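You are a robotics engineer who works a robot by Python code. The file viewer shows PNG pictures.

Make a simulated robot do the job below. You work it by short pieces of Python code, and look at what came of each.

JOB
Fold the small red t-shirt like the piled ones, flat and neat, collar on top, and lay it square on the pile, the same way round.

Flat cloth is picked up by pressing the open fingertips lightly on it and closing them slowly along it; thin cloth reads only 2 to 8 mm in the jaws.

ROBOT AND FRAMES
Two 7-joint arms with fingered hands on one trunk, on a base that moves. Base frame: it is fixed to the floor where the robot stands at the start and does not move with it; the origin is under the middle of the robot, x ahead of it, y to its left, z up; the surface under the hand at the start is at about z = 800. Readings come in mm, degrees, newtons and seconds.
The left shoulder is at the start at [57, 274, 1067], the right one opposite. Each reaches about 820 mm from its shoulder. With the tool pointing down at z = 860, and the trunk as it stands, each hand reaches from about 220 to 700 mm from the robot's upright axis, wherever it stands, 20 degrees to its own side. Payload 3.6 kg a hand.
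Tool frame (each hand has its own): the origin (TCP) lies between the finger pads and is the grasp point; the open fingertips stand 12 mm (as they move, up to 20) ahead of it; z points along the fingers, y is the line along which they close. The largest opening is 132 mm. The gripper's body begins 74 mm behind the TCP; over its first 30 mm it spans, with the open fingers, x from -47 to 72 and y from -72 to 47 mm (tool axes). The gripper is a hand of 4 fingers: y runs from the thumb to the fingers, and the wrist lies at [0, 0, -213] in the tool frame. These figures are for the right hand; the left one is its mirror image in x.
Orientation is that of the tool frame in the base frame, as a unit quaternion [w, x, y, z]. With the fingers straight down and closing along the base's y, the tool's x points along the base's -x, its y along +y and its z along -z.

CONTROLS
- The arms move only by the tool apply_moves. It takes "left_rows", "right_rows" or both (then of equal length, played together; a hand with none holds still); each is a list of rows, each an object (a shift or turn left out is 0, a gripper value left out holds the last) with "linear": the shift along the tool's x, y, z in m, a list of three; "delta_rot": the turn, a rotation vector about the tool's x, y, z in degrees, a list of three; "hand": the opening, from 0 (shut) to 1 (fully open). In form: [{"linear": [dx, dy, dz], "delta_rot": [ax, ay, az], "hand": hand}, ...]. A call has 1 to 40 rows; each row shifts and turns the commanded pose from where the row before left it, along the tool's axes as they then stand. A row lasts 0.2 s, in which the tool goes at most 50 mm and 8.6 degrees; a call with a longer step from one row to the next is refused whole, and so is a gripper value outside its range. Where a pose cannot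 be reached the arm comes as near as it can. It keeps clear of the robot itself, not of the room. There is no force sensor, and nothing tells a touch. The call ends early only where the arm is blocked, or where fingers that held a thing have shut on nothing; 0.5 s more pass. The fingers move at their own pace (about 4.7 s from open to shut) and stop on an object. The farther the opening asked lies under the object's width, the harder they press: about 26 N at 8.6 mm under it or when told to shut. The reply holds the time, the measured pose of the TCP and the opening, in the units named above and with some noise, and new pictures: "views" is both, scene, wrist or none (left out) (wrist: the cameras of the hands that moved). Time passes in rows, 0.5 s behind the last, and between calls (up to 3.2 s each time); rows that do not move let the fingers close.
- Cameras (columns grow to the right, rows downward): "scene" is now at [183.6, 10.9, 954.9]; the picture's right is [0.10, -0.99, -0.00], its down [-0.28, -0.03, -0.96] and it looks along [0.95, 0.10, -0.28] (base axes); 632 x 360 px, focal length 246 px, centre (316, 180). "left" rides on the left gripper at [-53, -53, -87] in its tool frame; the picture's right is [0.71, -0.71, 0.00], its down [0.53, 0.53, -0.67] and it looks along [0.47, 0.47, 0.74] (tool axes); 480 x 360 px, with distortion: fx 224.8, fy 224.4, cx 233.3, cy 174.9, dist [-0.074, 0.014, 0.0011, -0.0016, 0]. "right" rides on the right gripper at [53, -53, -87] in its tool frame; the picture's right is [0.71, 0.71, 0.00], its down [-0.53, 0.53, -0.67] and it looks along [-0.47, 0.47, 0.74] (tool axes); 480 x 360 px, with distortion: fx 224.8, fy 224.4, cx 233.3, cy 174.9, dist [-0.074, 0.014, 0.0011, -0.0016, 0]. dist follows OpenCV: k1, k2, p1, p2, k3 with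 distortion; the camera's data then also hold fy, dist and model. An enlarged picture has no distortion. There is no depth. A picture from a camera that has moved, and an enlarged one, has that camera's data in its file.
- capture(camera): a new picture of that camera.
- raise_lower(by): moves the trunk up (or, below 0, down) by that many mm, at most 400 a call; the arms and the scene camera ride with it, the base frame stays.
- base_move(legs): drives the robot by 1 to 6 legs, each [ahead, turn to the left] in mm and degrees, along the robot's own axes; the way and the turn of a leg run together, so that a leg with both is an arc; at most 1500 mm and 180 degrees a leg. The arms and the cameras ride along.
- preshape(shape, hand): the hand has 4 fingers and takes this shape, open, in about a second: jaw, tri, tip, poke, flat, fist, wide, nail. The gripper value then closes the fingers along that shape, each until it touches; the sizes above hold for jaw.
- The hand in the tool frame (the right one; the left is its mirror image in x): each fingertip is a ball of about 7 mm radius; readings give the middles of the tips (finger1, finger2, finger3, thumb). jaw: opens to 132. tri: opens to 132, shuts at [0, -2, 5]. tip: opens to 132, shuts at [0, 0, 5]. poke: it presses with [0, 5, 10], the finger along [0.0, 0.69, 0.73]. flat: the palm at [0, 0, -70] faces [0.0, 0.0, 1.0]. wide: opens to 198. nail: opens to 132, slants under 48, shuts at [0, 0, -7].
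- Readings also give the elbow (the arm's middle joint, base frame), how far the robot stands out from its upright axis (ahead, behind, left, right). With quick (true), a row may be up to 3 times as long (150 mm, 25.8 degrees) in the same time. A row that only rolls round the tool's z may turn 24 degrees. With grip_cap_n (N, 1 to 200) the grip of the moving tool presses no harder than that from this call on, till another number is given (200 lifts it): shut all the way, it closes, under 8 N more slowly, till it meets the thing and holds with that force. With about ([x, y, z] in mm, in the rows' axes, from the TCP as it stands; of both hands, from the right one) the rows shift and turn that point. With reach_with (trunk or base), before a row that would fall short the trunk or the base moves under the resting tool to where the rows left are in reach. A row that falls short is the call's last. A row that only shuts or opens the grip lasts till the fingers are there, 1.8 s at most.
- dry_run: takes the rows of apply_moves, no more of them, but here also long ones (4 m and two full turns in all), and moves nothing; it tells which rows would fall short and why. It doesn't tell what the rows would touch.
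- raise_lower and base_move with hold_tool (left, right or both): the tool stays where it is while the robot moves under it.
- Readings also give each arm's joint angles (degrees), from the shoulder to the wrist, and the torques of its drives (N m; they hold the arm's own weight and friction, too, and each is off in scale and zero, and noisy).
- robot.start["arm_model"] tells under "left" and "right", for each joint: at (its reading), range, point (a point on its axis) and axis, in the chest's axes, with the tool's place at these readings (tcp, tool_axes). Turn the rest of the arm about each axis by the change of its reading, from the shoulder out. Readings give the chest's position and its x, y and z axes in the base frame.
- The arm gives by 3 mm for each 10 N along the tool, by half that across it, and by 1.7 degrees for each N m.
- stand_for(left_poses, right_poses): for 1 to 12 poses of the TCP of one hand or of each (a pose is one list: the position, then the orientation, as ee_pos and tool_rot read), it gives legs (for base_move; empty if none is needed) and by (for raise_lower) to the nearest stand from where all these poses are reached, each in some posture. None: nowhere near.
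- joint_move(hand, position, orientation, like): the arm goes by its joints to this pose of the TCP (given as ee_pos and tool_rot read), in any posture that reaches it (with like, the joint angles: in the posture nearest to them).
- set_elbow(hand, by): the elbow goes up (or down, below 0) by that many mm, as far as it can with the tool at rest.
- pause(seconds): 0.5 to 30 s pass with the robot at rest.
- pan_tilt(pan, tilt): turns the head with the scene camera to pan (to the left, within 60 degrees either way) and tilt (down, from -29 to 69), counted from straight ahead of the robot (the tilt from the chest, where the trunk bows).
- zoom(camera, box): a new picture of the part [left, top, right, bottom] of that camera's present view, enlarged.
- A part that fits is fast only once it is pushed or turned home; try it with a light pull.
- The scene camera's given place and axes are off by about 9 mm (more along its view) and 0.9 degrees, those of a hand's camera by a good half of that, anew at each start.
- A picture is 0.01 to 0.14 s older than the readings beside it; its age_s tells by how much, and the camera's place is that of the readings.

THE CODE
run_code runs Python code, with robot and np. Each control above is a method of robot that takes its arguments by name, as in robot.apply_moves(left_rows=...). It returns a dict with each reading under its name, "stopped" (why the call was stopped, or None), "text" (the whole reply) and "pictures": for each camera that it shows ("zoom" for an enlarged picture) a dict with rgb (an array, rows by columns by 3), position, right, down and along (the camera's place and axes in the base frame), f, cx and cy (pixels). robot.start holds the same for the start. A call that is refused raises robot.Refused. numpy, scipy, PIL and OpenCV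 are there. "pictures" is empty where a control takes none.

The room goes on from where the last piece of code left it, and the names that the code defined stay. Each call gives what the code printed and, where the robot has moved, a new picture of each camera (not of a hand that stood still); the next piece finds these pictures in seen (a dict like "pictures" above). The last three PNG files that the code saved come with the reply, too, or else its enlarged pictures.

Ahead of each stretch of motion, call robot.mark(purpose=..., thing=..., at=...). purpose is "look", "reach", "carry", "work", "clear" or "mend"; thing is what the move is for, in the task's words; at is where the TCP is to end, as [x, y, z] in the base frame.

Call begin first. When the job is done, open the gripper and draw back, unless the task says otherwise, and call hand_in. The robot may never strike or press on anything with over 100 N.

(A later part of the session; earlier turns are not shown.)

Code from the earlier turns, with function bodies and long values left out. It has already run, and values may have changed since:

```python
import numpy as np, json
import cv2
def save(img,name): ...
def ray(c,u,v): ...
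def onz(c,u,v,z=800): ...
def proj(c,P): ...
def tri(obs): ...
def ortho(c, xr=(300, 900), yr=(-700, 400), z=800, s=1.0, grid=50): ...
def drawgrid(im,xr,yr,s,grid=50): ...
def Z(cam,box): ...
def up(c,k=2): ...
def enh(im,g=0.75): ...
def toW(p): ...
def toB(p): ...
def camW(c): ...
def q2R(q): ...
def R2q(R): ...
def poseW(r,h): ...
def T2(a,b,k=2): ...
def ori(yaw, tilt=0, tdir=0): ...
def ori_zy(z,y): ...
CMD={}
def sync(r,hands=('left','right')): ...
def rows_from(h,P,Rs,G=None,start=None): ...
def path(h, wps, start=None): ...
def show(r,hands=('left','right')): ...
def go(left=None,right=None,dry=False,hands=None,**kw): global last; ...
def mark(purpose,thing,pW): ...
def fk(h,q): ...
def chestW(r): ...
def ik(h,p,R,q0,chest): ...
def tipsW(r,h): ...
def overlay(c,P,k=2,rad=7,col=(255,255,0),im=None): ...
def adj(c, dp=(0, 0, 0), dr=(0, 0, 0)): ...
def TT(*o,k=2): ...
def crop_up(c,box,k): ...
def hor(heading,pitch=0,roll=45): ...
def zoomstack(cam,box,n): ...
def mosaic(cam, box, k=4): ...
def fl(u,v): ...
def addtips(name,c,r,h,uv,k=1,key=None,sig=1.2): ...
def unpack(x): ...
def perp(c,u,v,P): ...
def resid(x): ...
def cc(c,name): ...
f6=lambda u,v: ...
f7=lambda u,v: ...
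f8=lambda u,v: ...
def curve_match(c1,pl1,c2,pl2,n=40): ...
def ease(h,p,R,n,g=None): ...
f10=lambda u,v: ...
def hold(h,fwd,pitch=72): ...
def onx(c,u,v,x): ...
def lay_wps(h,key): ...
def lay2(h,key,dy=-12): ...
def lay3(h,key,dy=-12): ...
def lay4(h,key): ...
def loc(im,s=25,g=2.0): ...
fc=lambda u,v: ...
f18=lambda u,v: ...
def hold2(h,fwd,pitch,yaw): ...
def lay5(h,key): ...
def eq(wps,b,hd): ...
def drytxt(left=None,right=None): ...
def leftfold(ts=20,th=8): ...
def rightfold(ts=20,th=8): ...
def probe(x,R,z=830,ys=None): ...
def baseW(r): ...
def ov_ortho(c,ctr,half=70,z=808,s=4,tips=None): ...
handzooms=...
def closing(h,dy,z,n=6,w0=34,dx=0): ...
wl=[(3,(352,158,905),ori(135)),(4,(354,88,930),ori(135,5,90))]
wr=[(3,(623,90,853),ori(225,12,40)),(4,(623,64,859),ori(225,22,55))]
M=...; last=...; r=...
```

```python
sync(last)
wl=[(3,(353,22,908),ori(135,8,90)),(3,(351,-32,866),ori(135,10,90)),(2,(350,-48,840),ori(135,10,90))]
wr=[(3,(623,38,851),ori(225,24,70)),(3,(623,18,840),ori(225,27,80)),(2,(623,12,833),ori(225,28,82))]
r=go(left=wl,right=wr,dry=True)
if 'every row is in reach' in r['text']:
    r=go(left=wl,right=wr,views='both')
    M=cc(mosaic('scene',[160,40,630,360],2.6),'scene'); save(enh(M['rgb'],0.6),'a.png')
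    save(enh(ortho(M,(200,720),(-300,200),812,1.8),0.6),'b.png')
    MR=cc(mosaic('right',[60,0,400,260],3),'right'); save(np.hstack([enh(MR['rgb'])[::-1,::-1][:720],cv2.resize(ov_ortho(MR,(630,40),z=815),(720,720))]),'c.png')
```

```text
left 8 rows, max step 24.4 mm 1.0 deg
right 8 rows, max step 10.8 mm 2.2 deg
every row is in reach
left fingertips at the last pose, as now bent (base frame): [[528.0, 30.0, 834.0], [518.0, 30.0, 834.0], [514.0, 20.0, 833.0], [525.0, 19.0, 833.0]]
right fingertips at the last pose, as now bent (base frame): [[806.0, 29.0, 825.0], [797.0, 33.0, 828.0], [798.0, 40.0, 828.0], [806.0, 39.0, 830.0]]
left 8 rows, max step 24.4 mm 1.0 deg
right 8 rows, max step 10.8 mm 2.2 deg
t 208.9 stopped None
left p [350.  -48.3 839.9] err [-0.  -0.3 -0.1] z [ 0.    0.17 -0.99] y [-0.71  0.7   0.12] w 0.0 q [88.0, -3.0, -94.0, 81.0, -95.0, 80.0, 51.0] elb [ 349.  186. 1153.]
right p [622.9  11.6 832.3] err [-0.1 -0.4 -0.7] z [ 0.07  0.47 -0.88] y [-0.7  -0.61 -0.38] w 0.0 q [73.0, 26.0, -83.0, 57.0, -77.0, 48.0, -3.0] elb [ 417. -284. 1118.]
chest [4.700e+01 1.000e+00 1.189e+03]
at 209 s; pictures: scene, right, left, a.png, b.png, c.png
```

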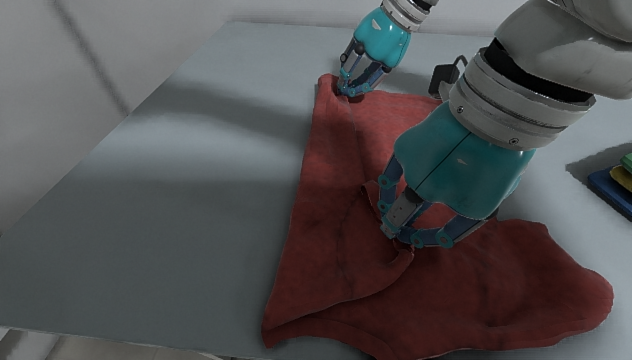

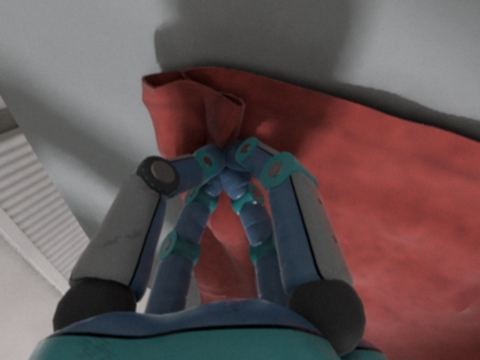

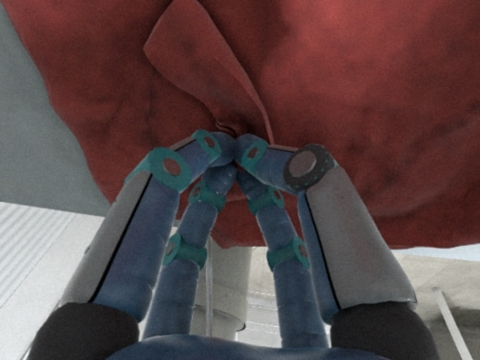

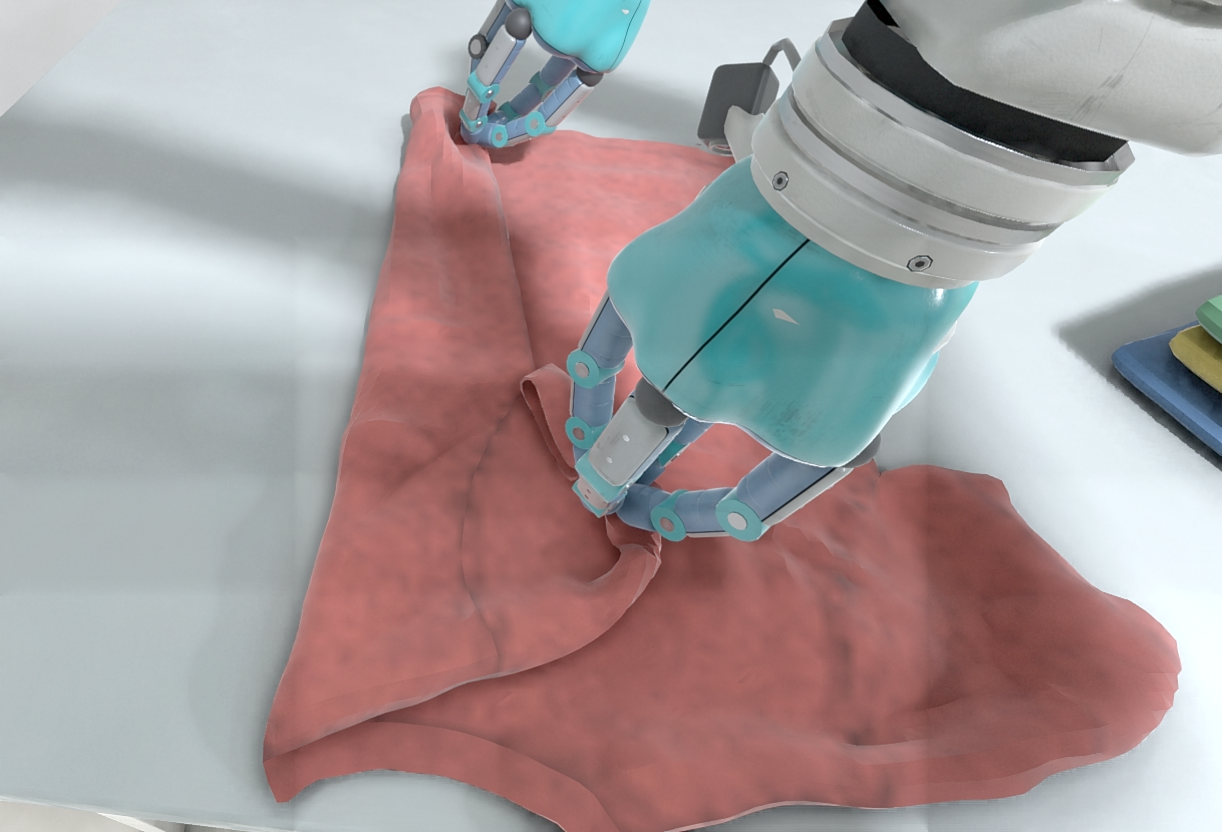

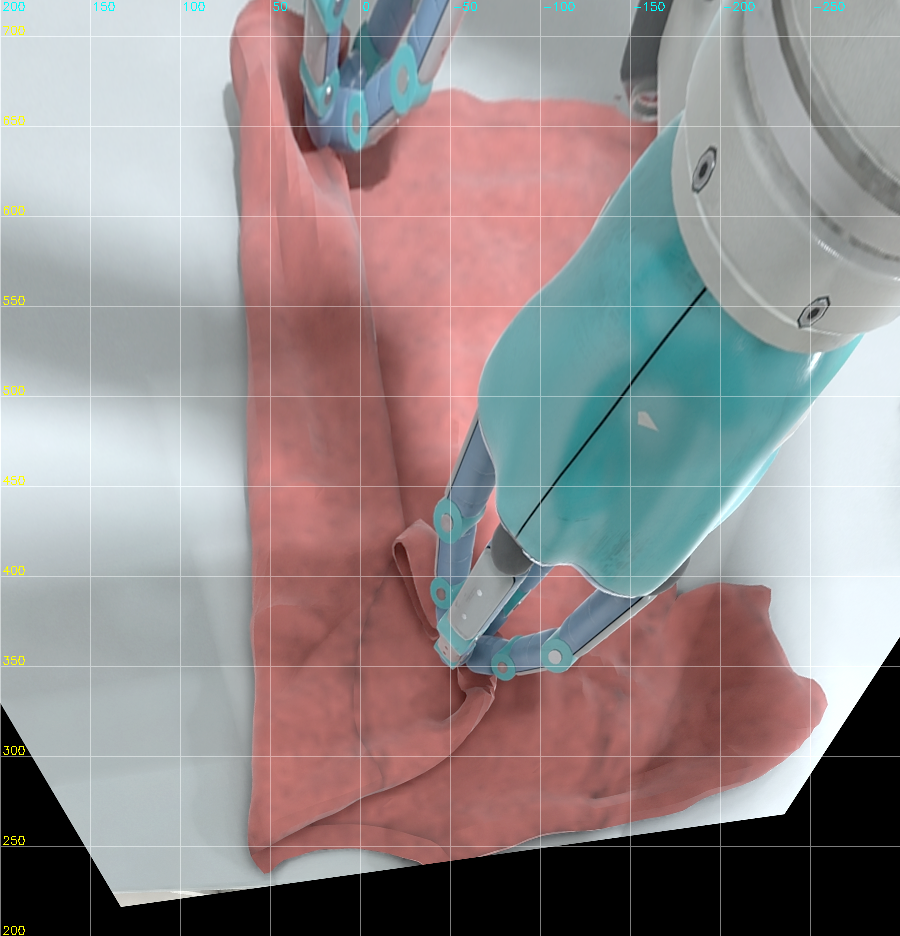

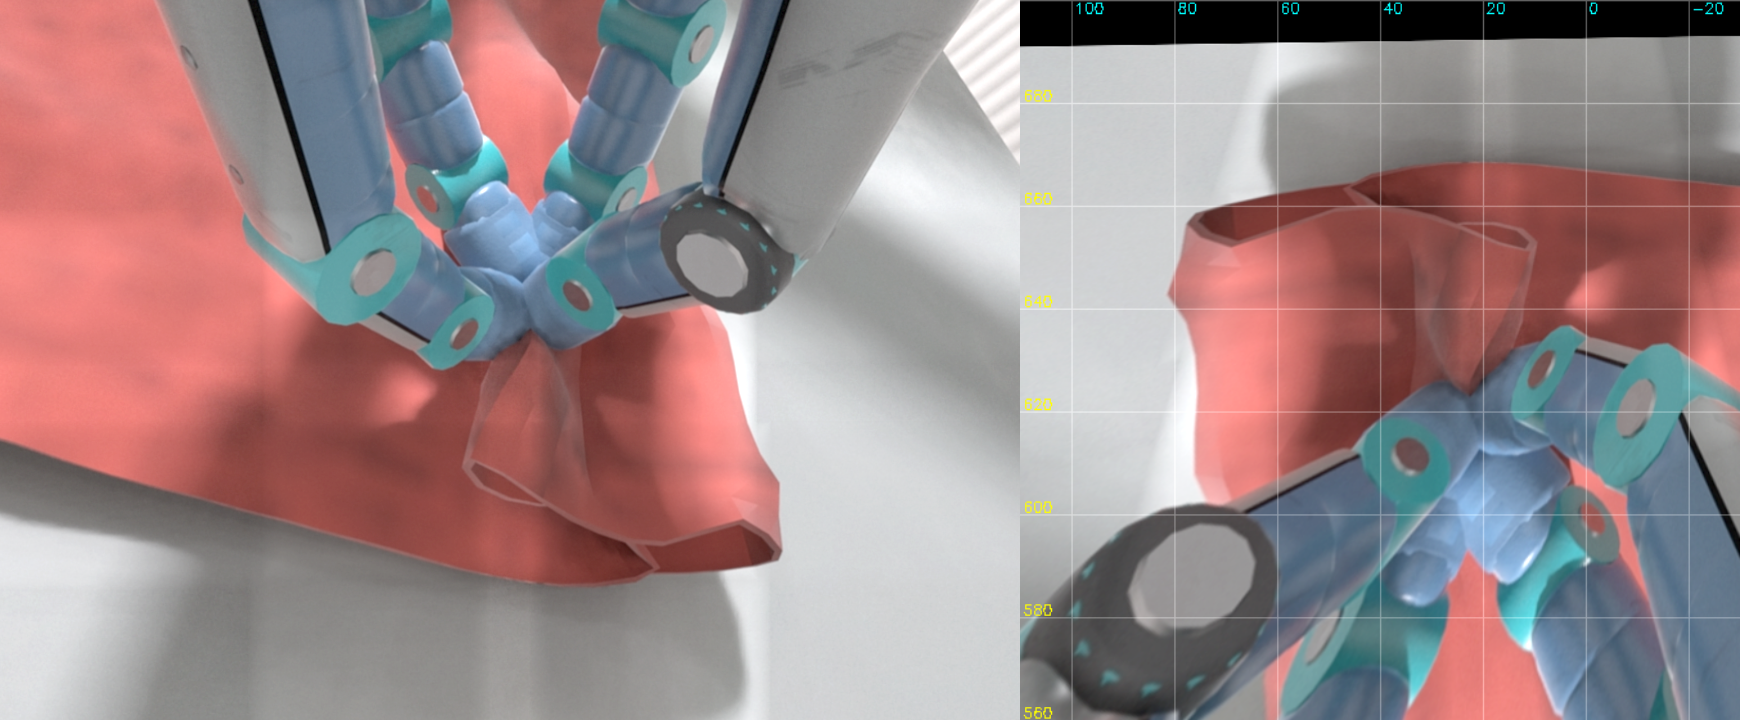

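```python
wl=[(2,(350,-30,862),ori(135,14,90)),(2,(350,2,874),ori(135,18,90)),(2,(350,16,866),ori(135,22,90)),(2,(350,2,842),ori(135,25,90))]
r=go(left=wl,dry=True)
if 'every row is in reach' in r['text']:
    r=go(left=wl,views='both')
    M=cc(mosaic('scene',[160,40,630,360],2.6),'scene'); save(enh(M['rgb'],0.6),'a.png')
    save(enh(ortho(M,(200,720),(-300,200),812,1.8),0.6),'b.png')
```

```text
left 8 rows, max step 18.3 mm 2.0 deg
every row is in reach
left fingertips at the last pose, as now bent (base frame): [[537.0, 80.0, 838.0], [527.0, 81.0, 838.0], [523.0, 71.0, 834.0], [535.0, 70.0, 834.0]]
left 8 rows, max step 18.3 mm 2.0 deg
t 211.6 stopped None
left p [349.7   1.8 842.1] err [-0.3 -0.2  0.1] z [-0.    0.42 -0.91] y [-0.7   0.64  0.3 ] w 0.0 q [86.0, -4.0, -93.0, 80.0, -95.0, 96.0, 50.0] elb [ 347.  184. 1135.]
chest [4.800e+01 1.000e+00 1.181e+03]
at 212 s; pictures: scene, left, a.png, b.png
```

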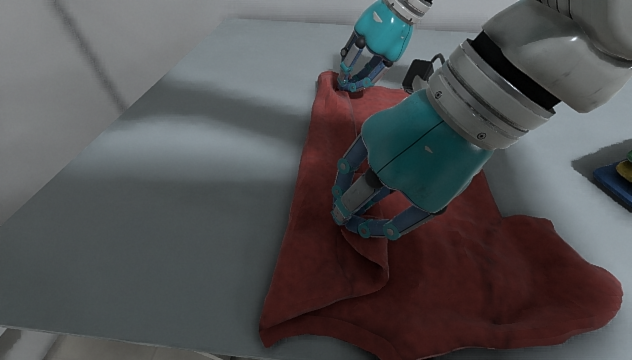

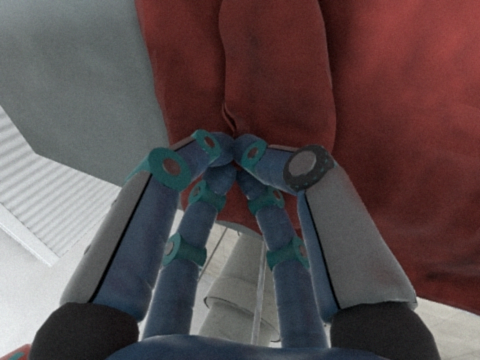

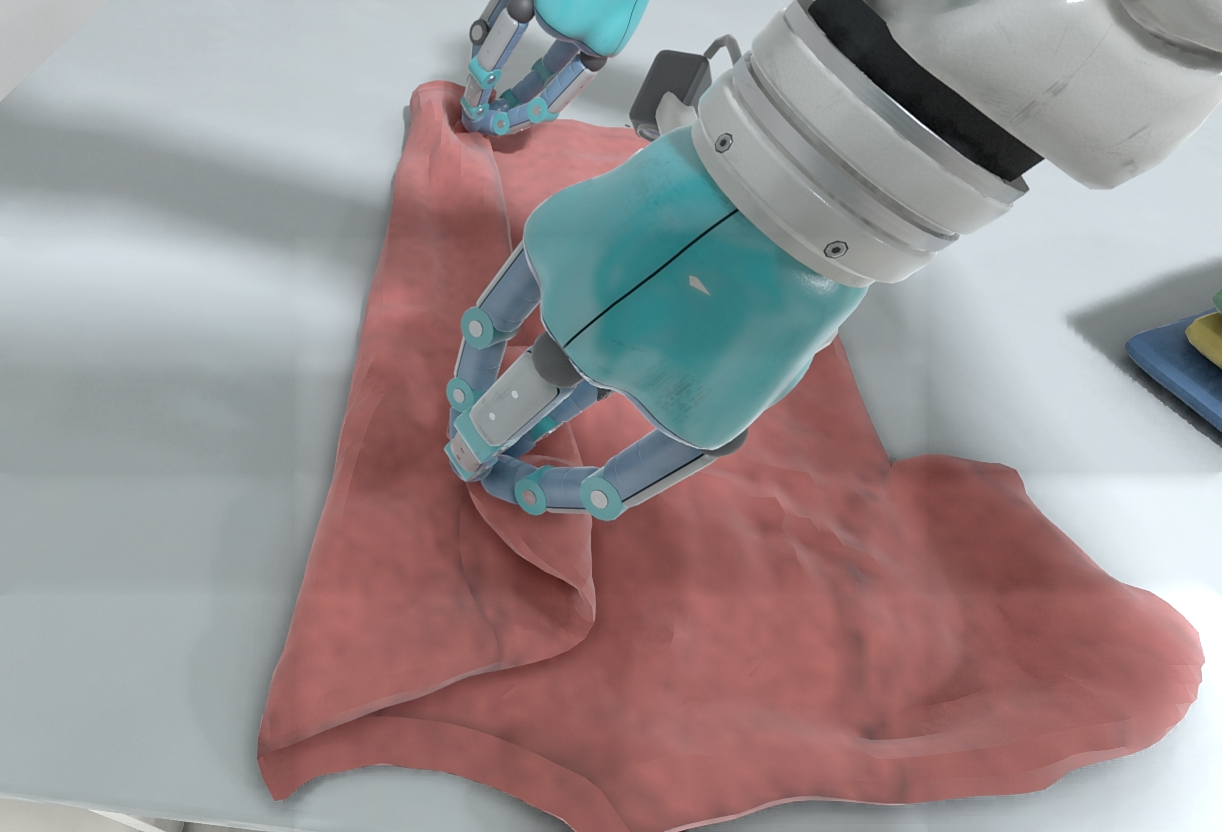

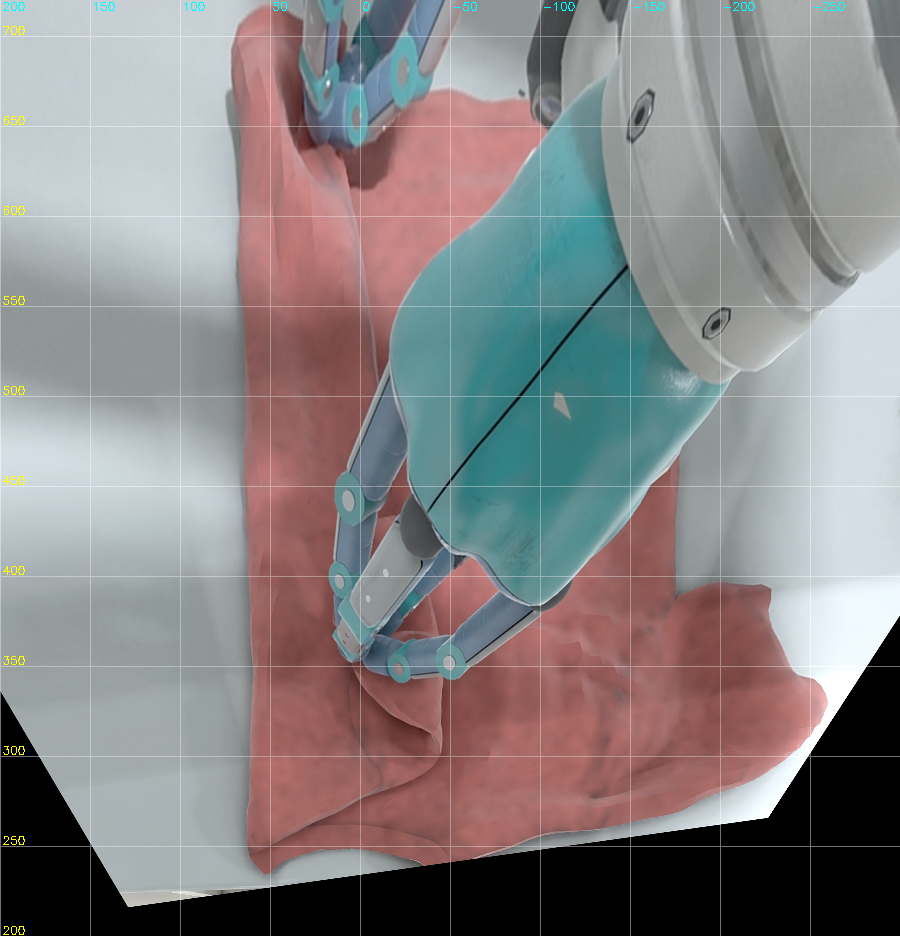

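```python
print(last['time'],{h:CMD[h][0].round() for h in CMD})
mark('mend','red t-shirt: left fold line',[352,-20,836])
wl=[(3,(354,28,900),ori(135,12,90)),(3,(357,62,944),ori(135,4,90)),(3,(356,96,918),ori(135,6,90)),(3,(354,62,892),ori(135,14,90)),(3,(352,18,856),ori(135,18,90)),(3,(351,-16,836),ori(135,18,90))]
wr=[(3,(622,30,845),ori(225,26,75)),(3,(621,56,858),ori(225,23,60)),(3,(622,66,857),ori(225,23,58)),(3,(622,46,847),ori(225,25,70)),(3,(622,25,837),ori(225,27,80)),(3,(622,13,831),ori(225,28,82))]
r=go(left=wl,right=wr,dry=True)
if 'every row is in reach' in r['text']:
    r=go(left=wl,right=wr,views='both')
    M=cc(mosaic('scene',[160,40,630,360],2.6),'scene'); save(enh(M['rgb'],0.6),'a.png')
    save(enh(ortho(M,(200,720),(-300,200),812,1.8),0.6),'b.png')
```

```text
211.6 {'left': array([350.,   2., 842.]), 'right': array([623.,  12., 833.])}
left 18 rows, max step 22.4 mm 4.3 deg
right 18 rows, max step 11.2 mm 2.3 deg
every row is in reach
left fingertips at the last pose, as now bent (base frame): [[534.0, 62.0, 831.0], [524.0, 62.0, 831.0], [520.0, 53.0, 829.0], [532.0, 51.0, 829.0]]
right fingertips at the last pose, as now bent (base frame): [[805.0, 30.0, 823.0], [796.0, 34.0, 826.0], [797.0, 41.0, 826.0], [805.0, 40.0, 827.0]]
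left 18 rows, max step 22.4 mm 4.3 deg
right 18 rows, max step 11.2 mm 2.3 deg
t 215.7 stopped None
left p [350.3 -16.5 836.4] err [-0.7 -0.5  0.4] z [-0.    0.31 -0.95] y [-0.71  0.67  0.22] w 0.0 q [84.0, -3.0, -91.0, 81.0, -98.0, 91.0, 50.0] elb [ 348.  193. 1128.]
right p [621.7  12.3 830.8] err [-0.3 -0.7 -0.2] z [ 0.06  0.46 -0.88] y [-0.7  -0.61 -0.37] w 0.0 q [74.0, 27.0, -83.0, 58.0, -77.0, 48.0, -1.0] elb [ 420. -286. 1115.]
chest [4.800e+01 1.000e+00 1.181e+03]
at 216 s; pictures: scene, left, a.png, b.png
```

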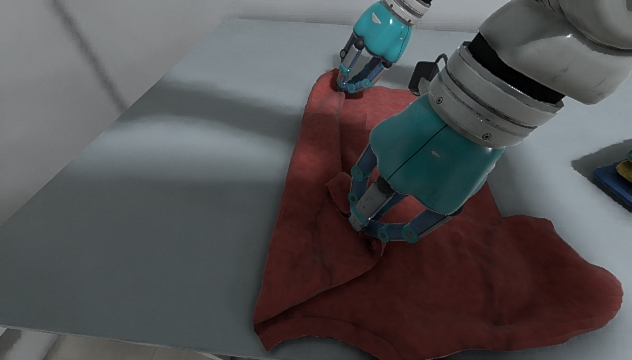

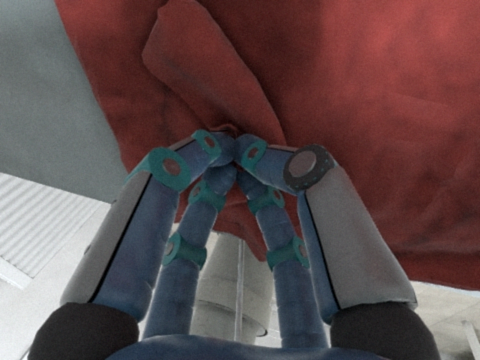

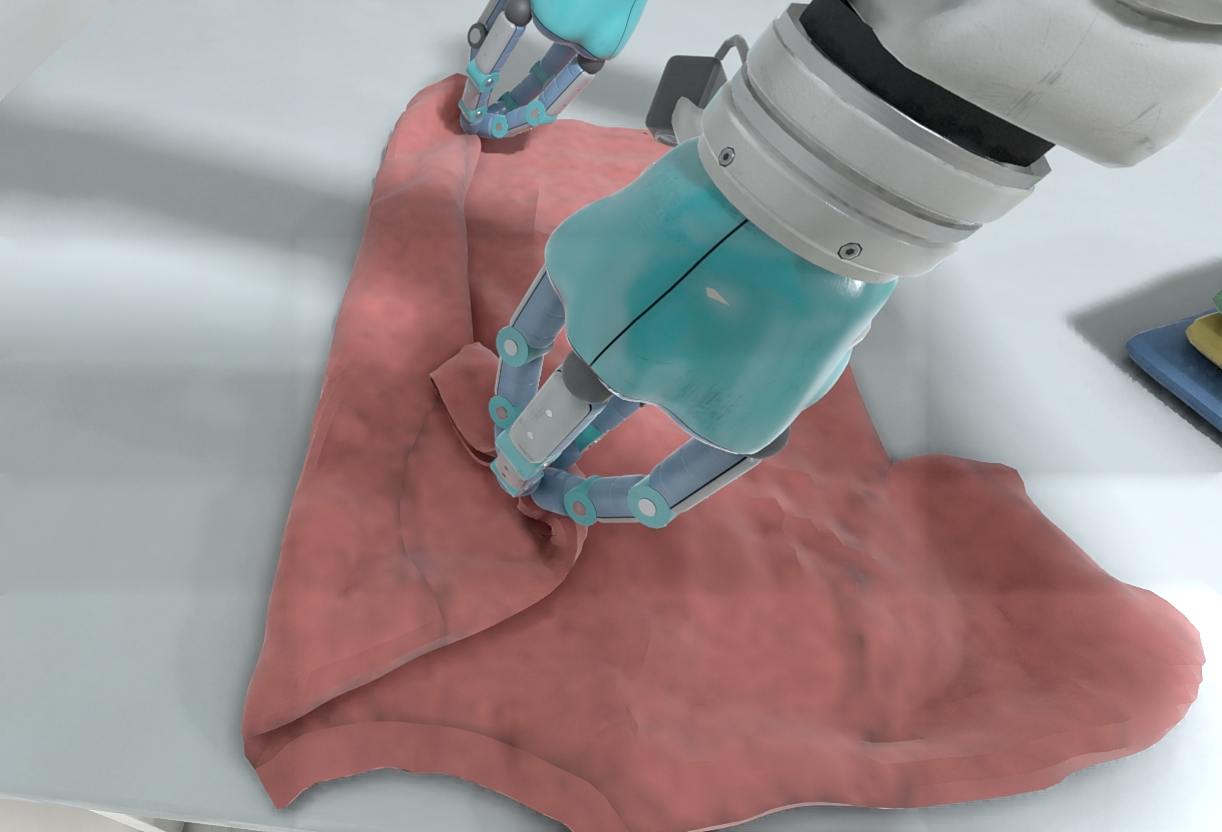

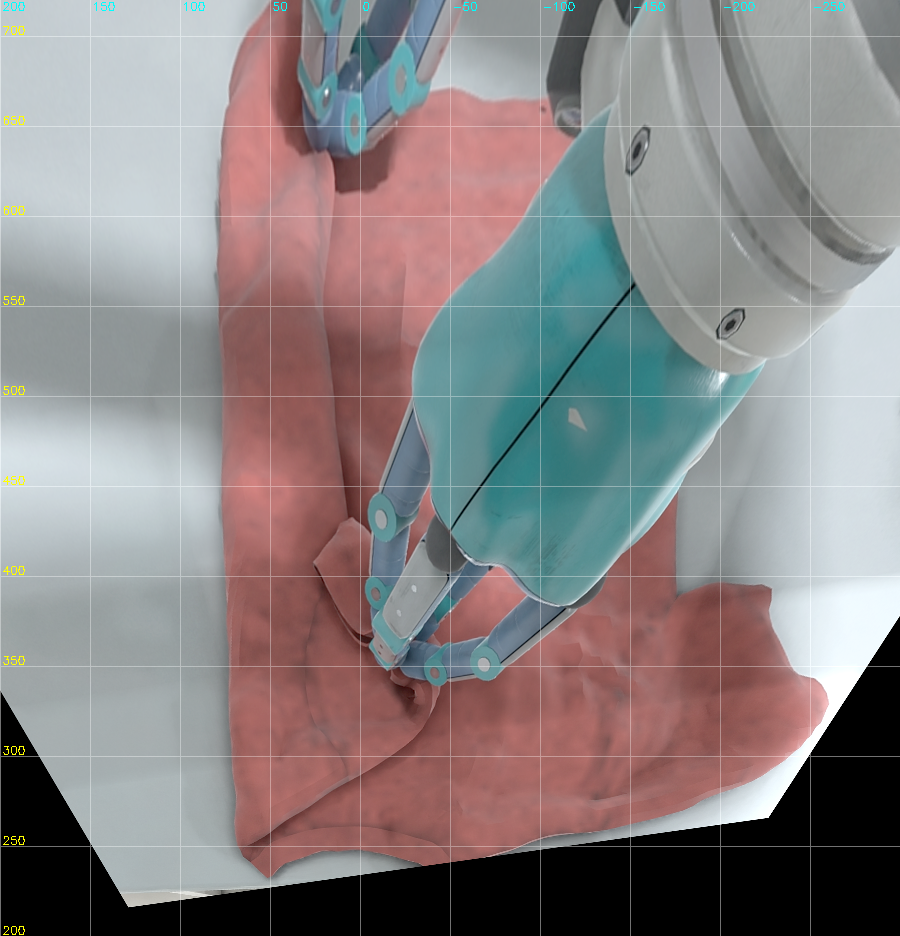

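```python
wl=[(3,(353,28,897),ori(135,12,90)),(3,(354,78,942),ori(135,8,90)),(3,(350,124,912),ori(135,12,90)),(3,(348,96,886),ori(135,18,90)),(3,(348,52,854),ori(135,20,90)),(3,(348,4,838),ori(135,20,90))]
wr=[(3,(622,28,845),ori(225,26,75)),(3,(621,54,858),ori(225,23,60)),(3,(621,62,857),ori(225,23,58)),(3,(621,42,851),ori(225,25,70)),(3,(622,20,841),ori(225,27,80)),(3,(622,4,832),ori(225,28,82))]
r=go(left=wl,right=wr,dry=True)
if 'every row is in reach' in r['text']:
    r=go(left=wl,right=wr,views='both')
    M=cc(mosaic('scene',[160,40,630,360],2.6),'scene'); save(enh(M['rgb'],0.6),'a.png')
    save(enh(ortho(M,(200,720),(-300,200),812,1.8),0.6),'b.png')
```

```text
left 18 rows, max step 26.3 mm 2.0 deg
right 18 rows, max step 11.5 mm 2.3 deg
every row is in reach
left fingertips at the last pose, as now bent (base frame): [[535.0, 82.0, 834.0], [525.0, 83.0, 833.0], [521.0, 73.0, 831.0], [533.0, 71.0, 831.0]]
right fingertips at the last pose, as now bent (base frame): [[804.0, 22.0, 824.0], [795.0, 26.0, 826.0], [796.0, 33.0, 827.0], [803.0, 31.0, 828.0]]
left 18 rows, max step 26.3 mm 2.0 deg
right 18 rows, max step 11.5 mm 2.3 deg
t 219.8 stopped None
left p [347.9   3.7 838.4] err [-0.1 -0.3  0.4] z [ 0.    0.34 -0.94] y [-0.71  0.66  0.24] w 0.0 q [83.0, -0.0, -91.0, 85.0, -99.0, 94.0, 52.0] elb [ 351.  209. 1124.]
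right p [621.5   4.  831.5] err [-0.5  0.  -0.5] z [ 0.07  0.47 -0.88] y [-0.7  -0.61 -0.38] w 0.0 q [73.0, 28.0, -83.0, 60.0, -77.0, 48.0, -2.0] elb [ 418. -295. 1115.]
chest [4.80e+01 1.00e+00 1.18e+03]
at 220 s; pictures: scene, right, left, a.png, b.png
```

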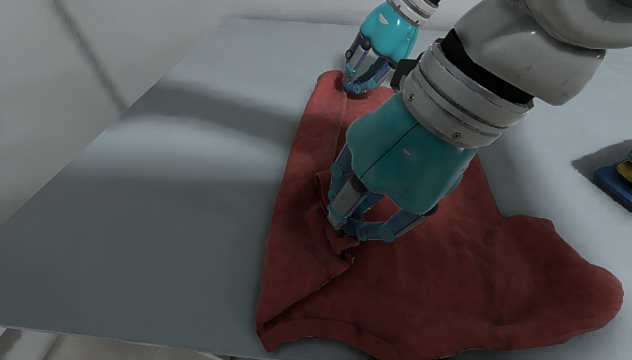

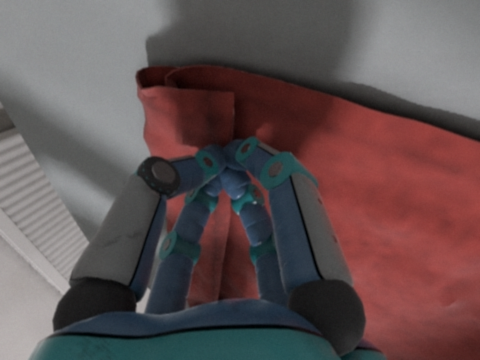

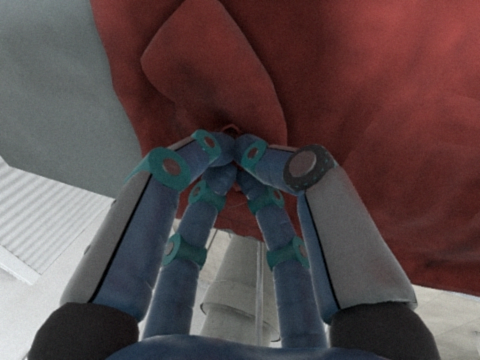

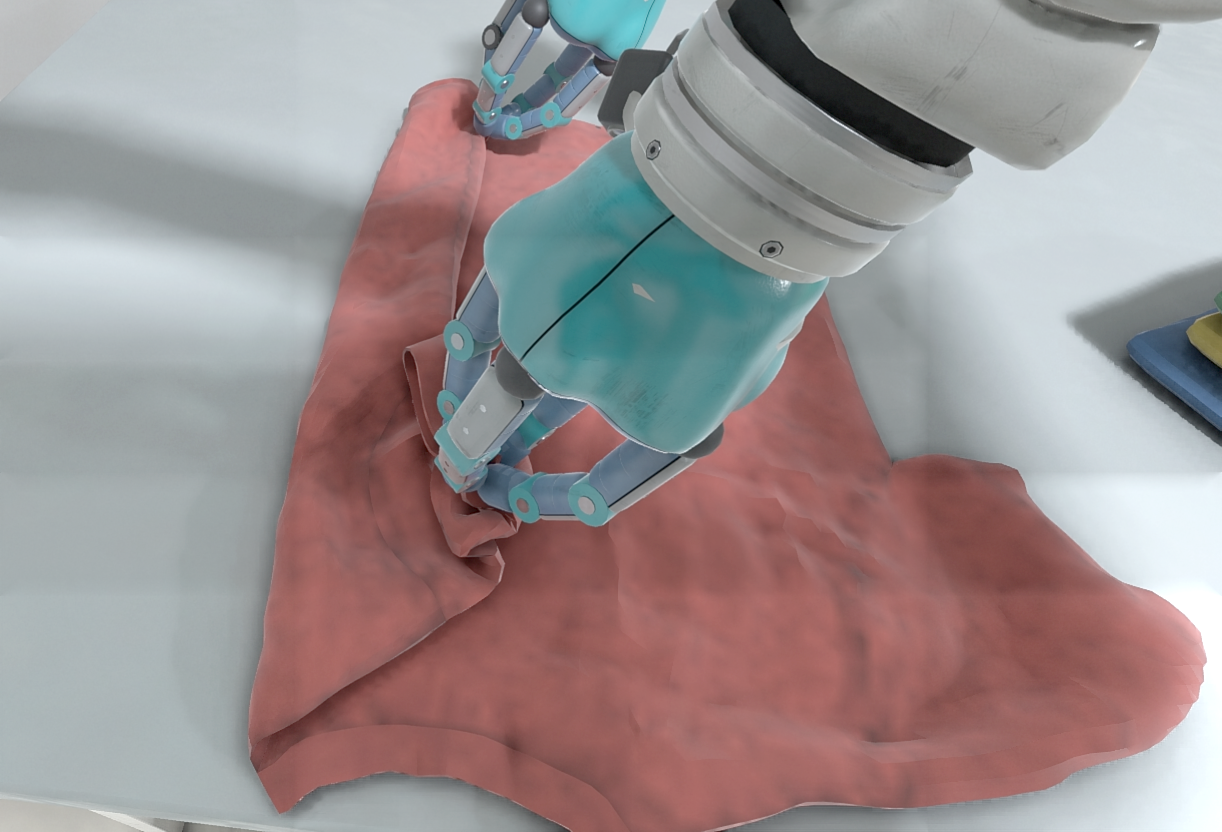

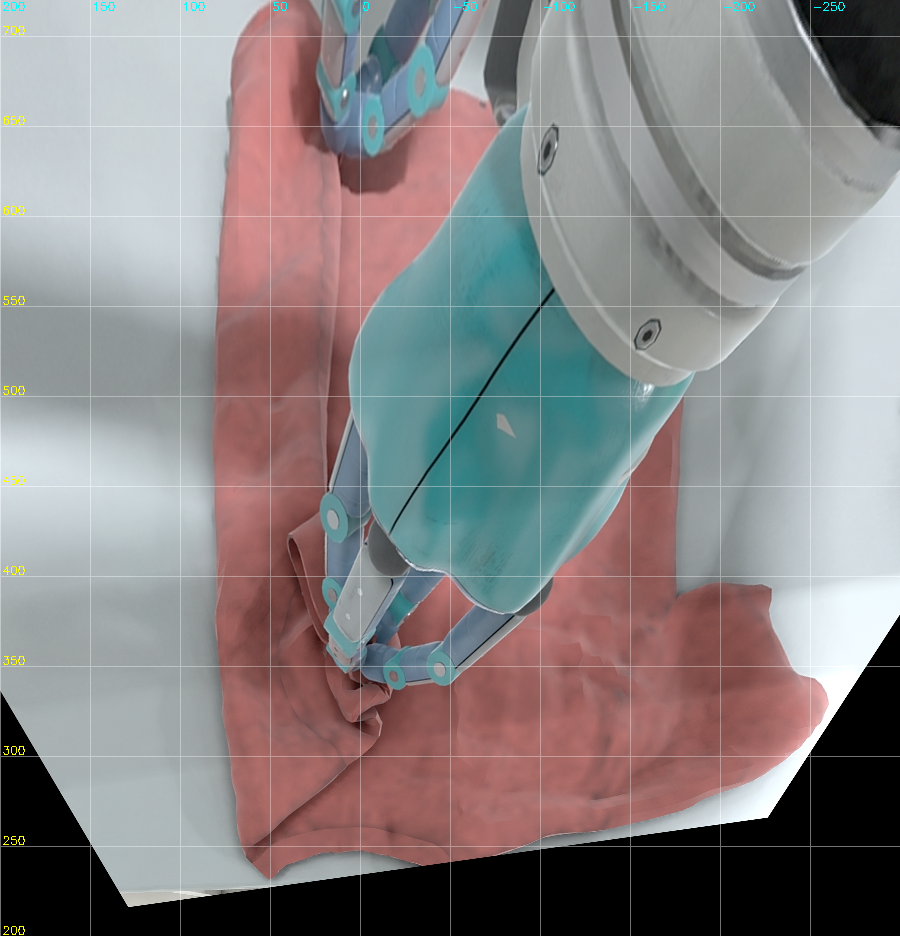

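```python
mark('work','red t-shirt: fold the left side in',[352,-54,834])
wl=[(3,(351,-34,842),ori(135,12,90)),(2,(352,-54,834),ori(135,8,90))]
r=go(left=wl,dry=True)
if 'every row is in reach' in r['text']:
    r=go(left=wl,views='both')
    M=cc(mosaic('scene',[200,120,520,360],3.4),'scene'); save(enh(M['rgb'],0.6),'a.png')
    save(enh(ortho(M,(200,520),(-150,150),812,2.4),0.6),'b.png')
```

```text
left 5 rows, max step 14.1 mm 2.7 deg
every row is in reach
left fingertips at the last pose, as now bent (base frame): [[528.0, 23.0, 828.0], [518.0, 24.0, 828.0], [514.0, 14.0, 828.0], [526.0, 12.0, 828.0]]
left 5 rows, max step 14.1 mm 2.7 deg
t 221.4 stopped None
left p [351.8 -54.1 834. ] err [-0.2 -0.1  0. ] z [ 0.    0.14 -0.99] y [-0.71  0.7   0.1 ] w 0.0 q [82.0, -3.0, -87.0, 82.0, -102.0, 86.0, 50.0] elb [ 346.  198. 1115.]
chest [4.80e+01 1.00e+00 1.18e+03]
at 222 s; pictures: scene, left, a.png, b.png
```

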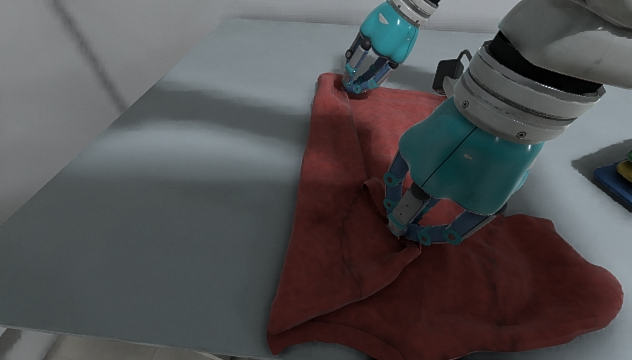

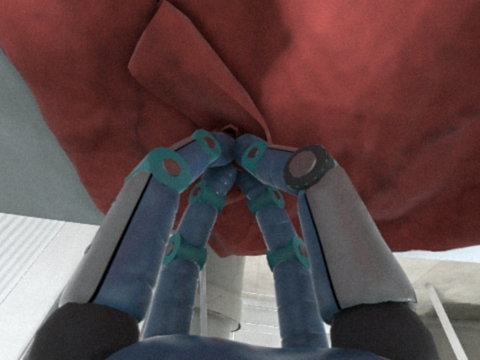

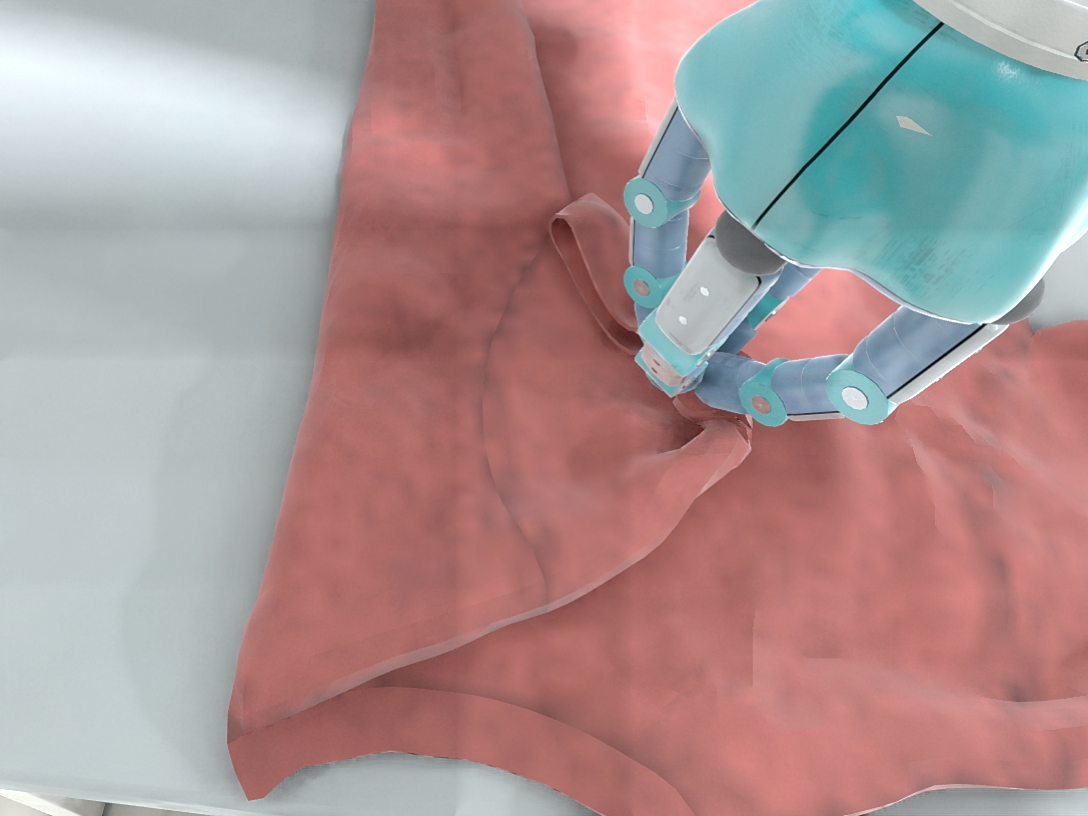

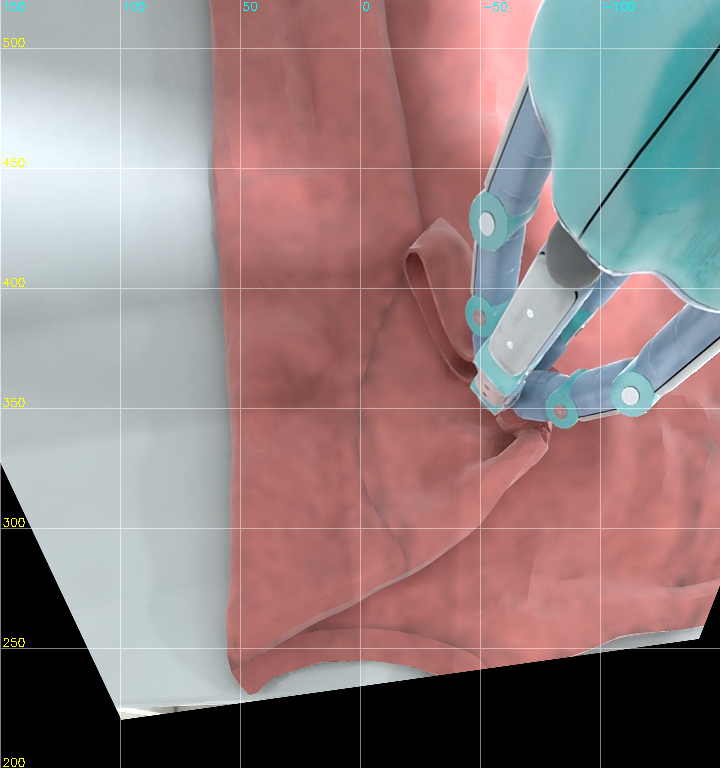

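```python
mark('mend','red t-shirt: left fold line',[346,10,838])
wl=[(3,(353,2,892),ori(135,8,90)),(3,(354,58,938),ori(135,4,90)),(3,(354,118,896),ori(135,0,90)),(3,(354,165,858),ori(135,0,90)),(3,(350,128,884),ori(135,8,90)),(2,(347,92,902),ori(135,16,90)),(3,(346,52,872),ori(135,22,90)),(3,(346,10,838),ori(135,24,90))]
wr=[(3,(622,24,845),ori(225,26,75)),(3,(621,54,858),ori(225,24,60)),(3,(620,72,854),ori(225,25,55)),(3,(619,86,845),ori(225,26,52)),(3,(620,76,852),ori(225,25,55)),(2,(621,62,857),ori(225,24,58)),(3,(621,32,847),ori(225,26,72)),(3,(622,0,832),ori(225,28,82))]
r=go(left=wl,right=wr,dry=True)
if 'every row is in reach' in r['text']:
    r=go(left=wl,right=wr,views='both')
    M=cc(mosaic('scene',[160,40,630,360],2.6),'scene'); save(enh(M['rgb'],0.6),'a.png')
    save(enh(ortho(M,(200,720),(-300,200),812,1.8),0.6),'b.png')
```

```text
left 23 rows, max step 27.9 mm 4.0 deg
right 23 rows, max step 12.3 mm 2.3 deg
every row is in reach
left fingertips at the last pose, as now bent (base frame): [[534.0, 89.0, 834.0], [524.0, 89.0, 834.0], [520.0, 80.0, 830.0], [532.0, 78.0, 831.0]]
right fingertips at the last pose, as now bent (base frame): [[803.0, 18.0, 824.0], [794.0, 22.0, 826.0], [795.0, 29.0, 827.0], [802.0, 27.0, 828.0]]
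left 23 rows, max step 27.9 mm 4.0 deg
right 23 rows, max step 12.3 mm 2.3 deg
t 226.6 stopped None
left p [345.5   9.5 838.3] err [-0.5 -0.5  0.3] z [-0.    0.41 -0.91] y [-0.71  0.64  0.29] w 0.0 q [82.0, -2.0, -91.0, 83.0, -99.0, 98.0, 51.0] elb [ 347.  200. 1118.]
right p [ 6.22e+02 -4.00e-01  8.32e+02] err [-0.  -0.4  0. ] z [ 0.06  0.47 -0.88] y [-0.7  -0.61 -0.37] w 0.0 q [73.0, 29.0, -83.0, 61.0, -77.0, 48.0, -2.0] elb [ 418. -299. 1115.]
chest [4.80e+01 1.00e+00 1.18e+03]
at 227 s; pictures: scene, right, left, a.png, b.png
```

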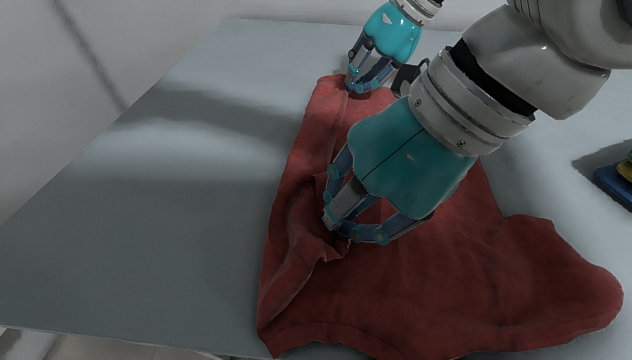

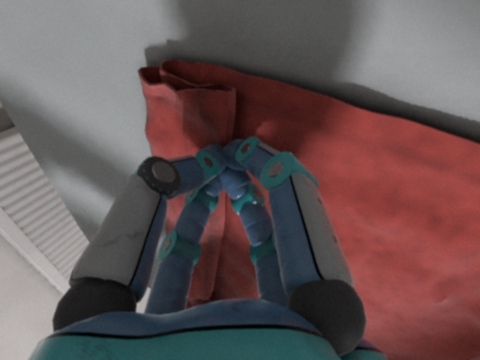

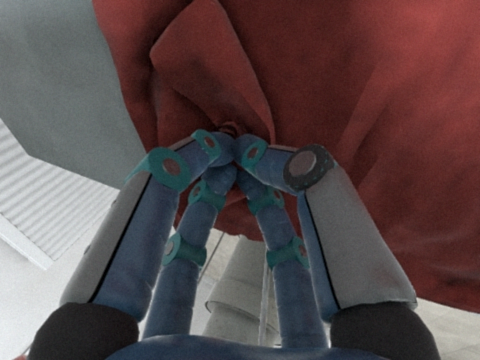

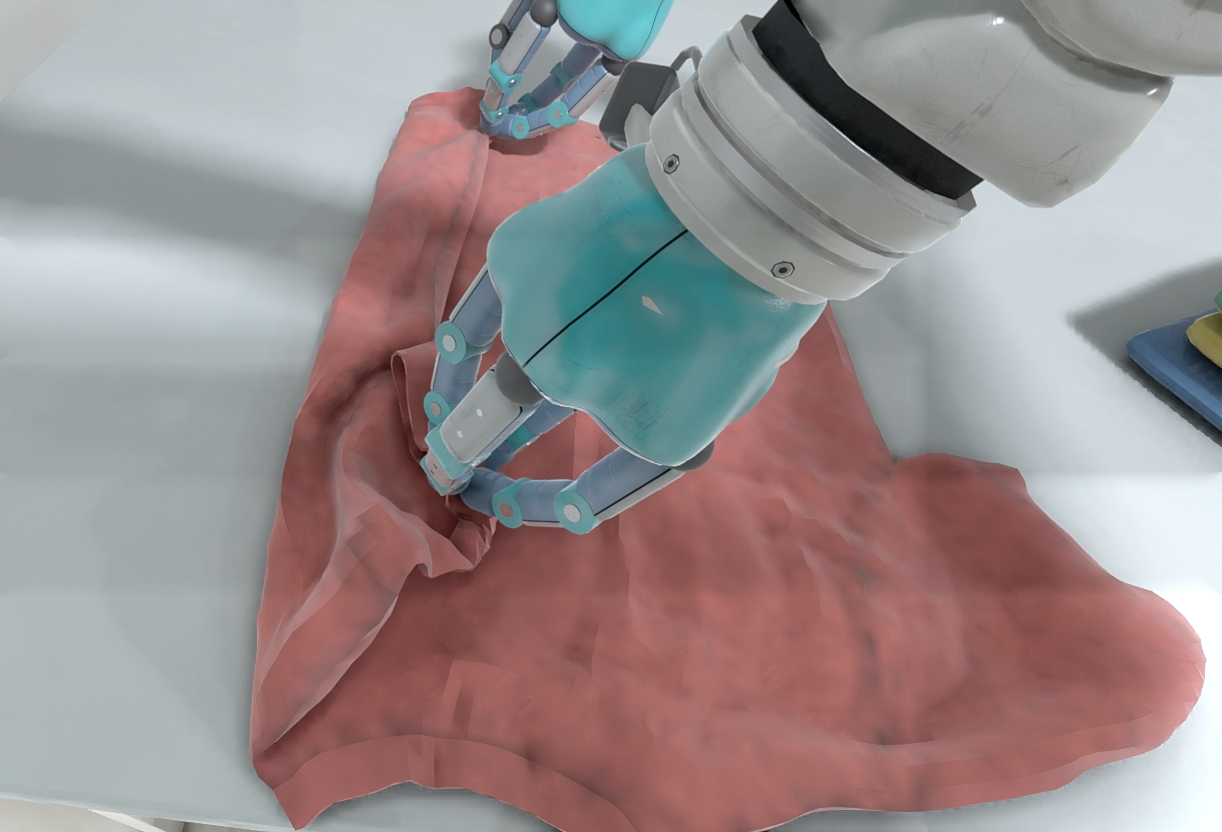

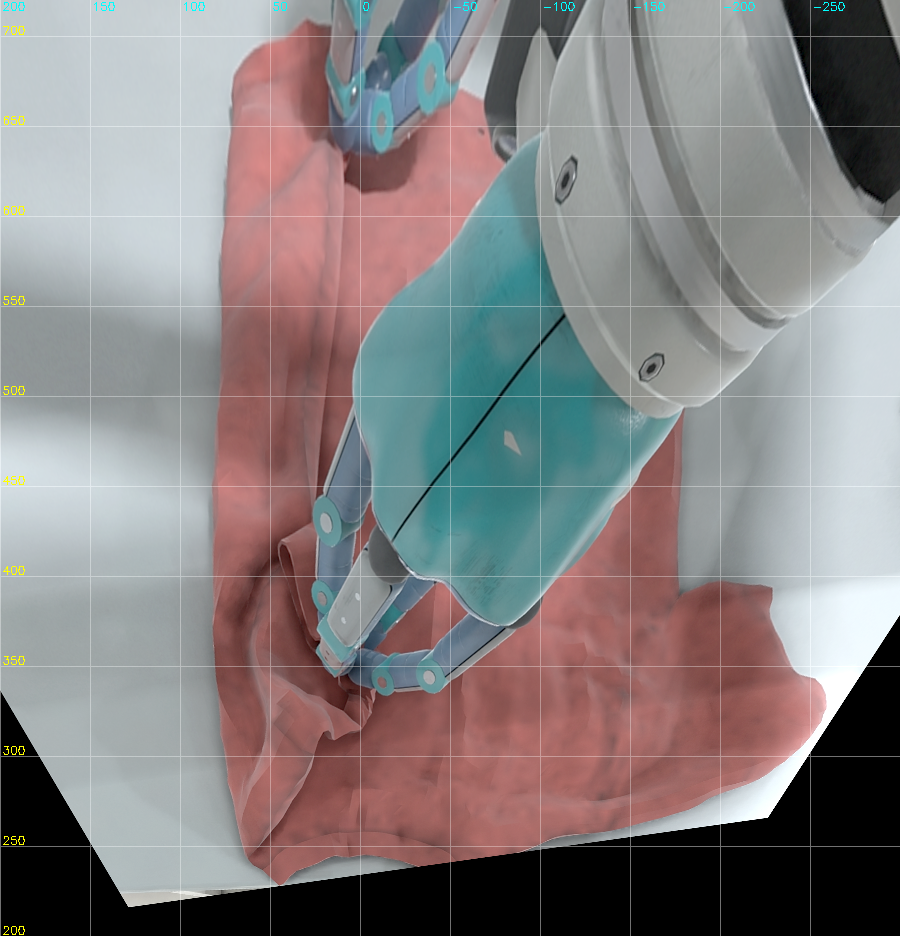

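```python
mark('clear','red t-shirt',[360,-40,930])
wl=[(2,(346,0,842),None,26),(2,(347,-10,848),None),(3,(350,-38,868),ori(135,14,90)),(4,(350,-20,950),ori(135,0,90),34)]
wr=[(2,(622,-3,834),None,26),(2,(622,-8,838),None),(3,(620,-30,862),ori(225,22,82)),(4,(590,-120,930),ori(225,8,30),34)]
r=go(left=wl,right=wr,dry=True)
if 'every row is in reach' in r['text']:
    r=go(left=wl,right=wr,views='both'); sync(r)
    M=cc(mosaic('scene',[160,40,630,360],2.6),'scene'); save(enh(M['rgb'],0.6),'a.png')
    save(enh(ortho(M,(200,720),(-300,200),812,1.8),0.6),'b.png')
    save(np.hstack([enh(up(r['pictures']['left'],1.6),0.6),enh(up(r['pictures']['right'],1.6))]),'c.png')
```

```text
left 11 rows, max step 28.7 mm 3.5 deg
right 11 rows, max step 37.9 mm 4.5 deg
every row is in reach
left fingertips at the last pose, as now bent (base frame): [[532.0, 56.0, 944.0], [522.0, 57.0, 944.0], [518.0, 47.0, 945.0], [530.0, 45.0, 945.0]]
right fingertips at the last pose, as now bent (base frame): [[749.0, -98.0, 924.0], [741.0, -93.0, 925.0], [741.0, -86.0, 922.0], [749.0, -87.0, 924.0]]
left 11 rows, max step 28.7 mm 3.5 deg
right 11 rows, max step 37.9 mm 4.5 deg
t 229.5 stopped None
left p [350.2 -20.6 950.2] err [ 0.2 -0.6  0.2] z [ 0.  0. -1.] y [-0.71  0.71  0.  ] w 33.8 q [85.0, 12.0, -73.0, 102.0, -97.0, 92.0, 54.0] elb [ 366.  269. 1159.]
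right p [ 590.5 -121.2  929.5] err [ 0.5 -1.2 -0.5] z [ 0.12  0.07 -0.99] y [-0.7  -0.7  -0.13] w 34.2 q [90.0, 48.0, -95.0, 89.0, -86.0, 64.0, 20.0] elb [ 414. -366. 1235.]
chest [4.800e+01 1.000e+00 1.181e+03]
at 229 s; pictures: scene, right, left, a.png, b.png, c.png
```

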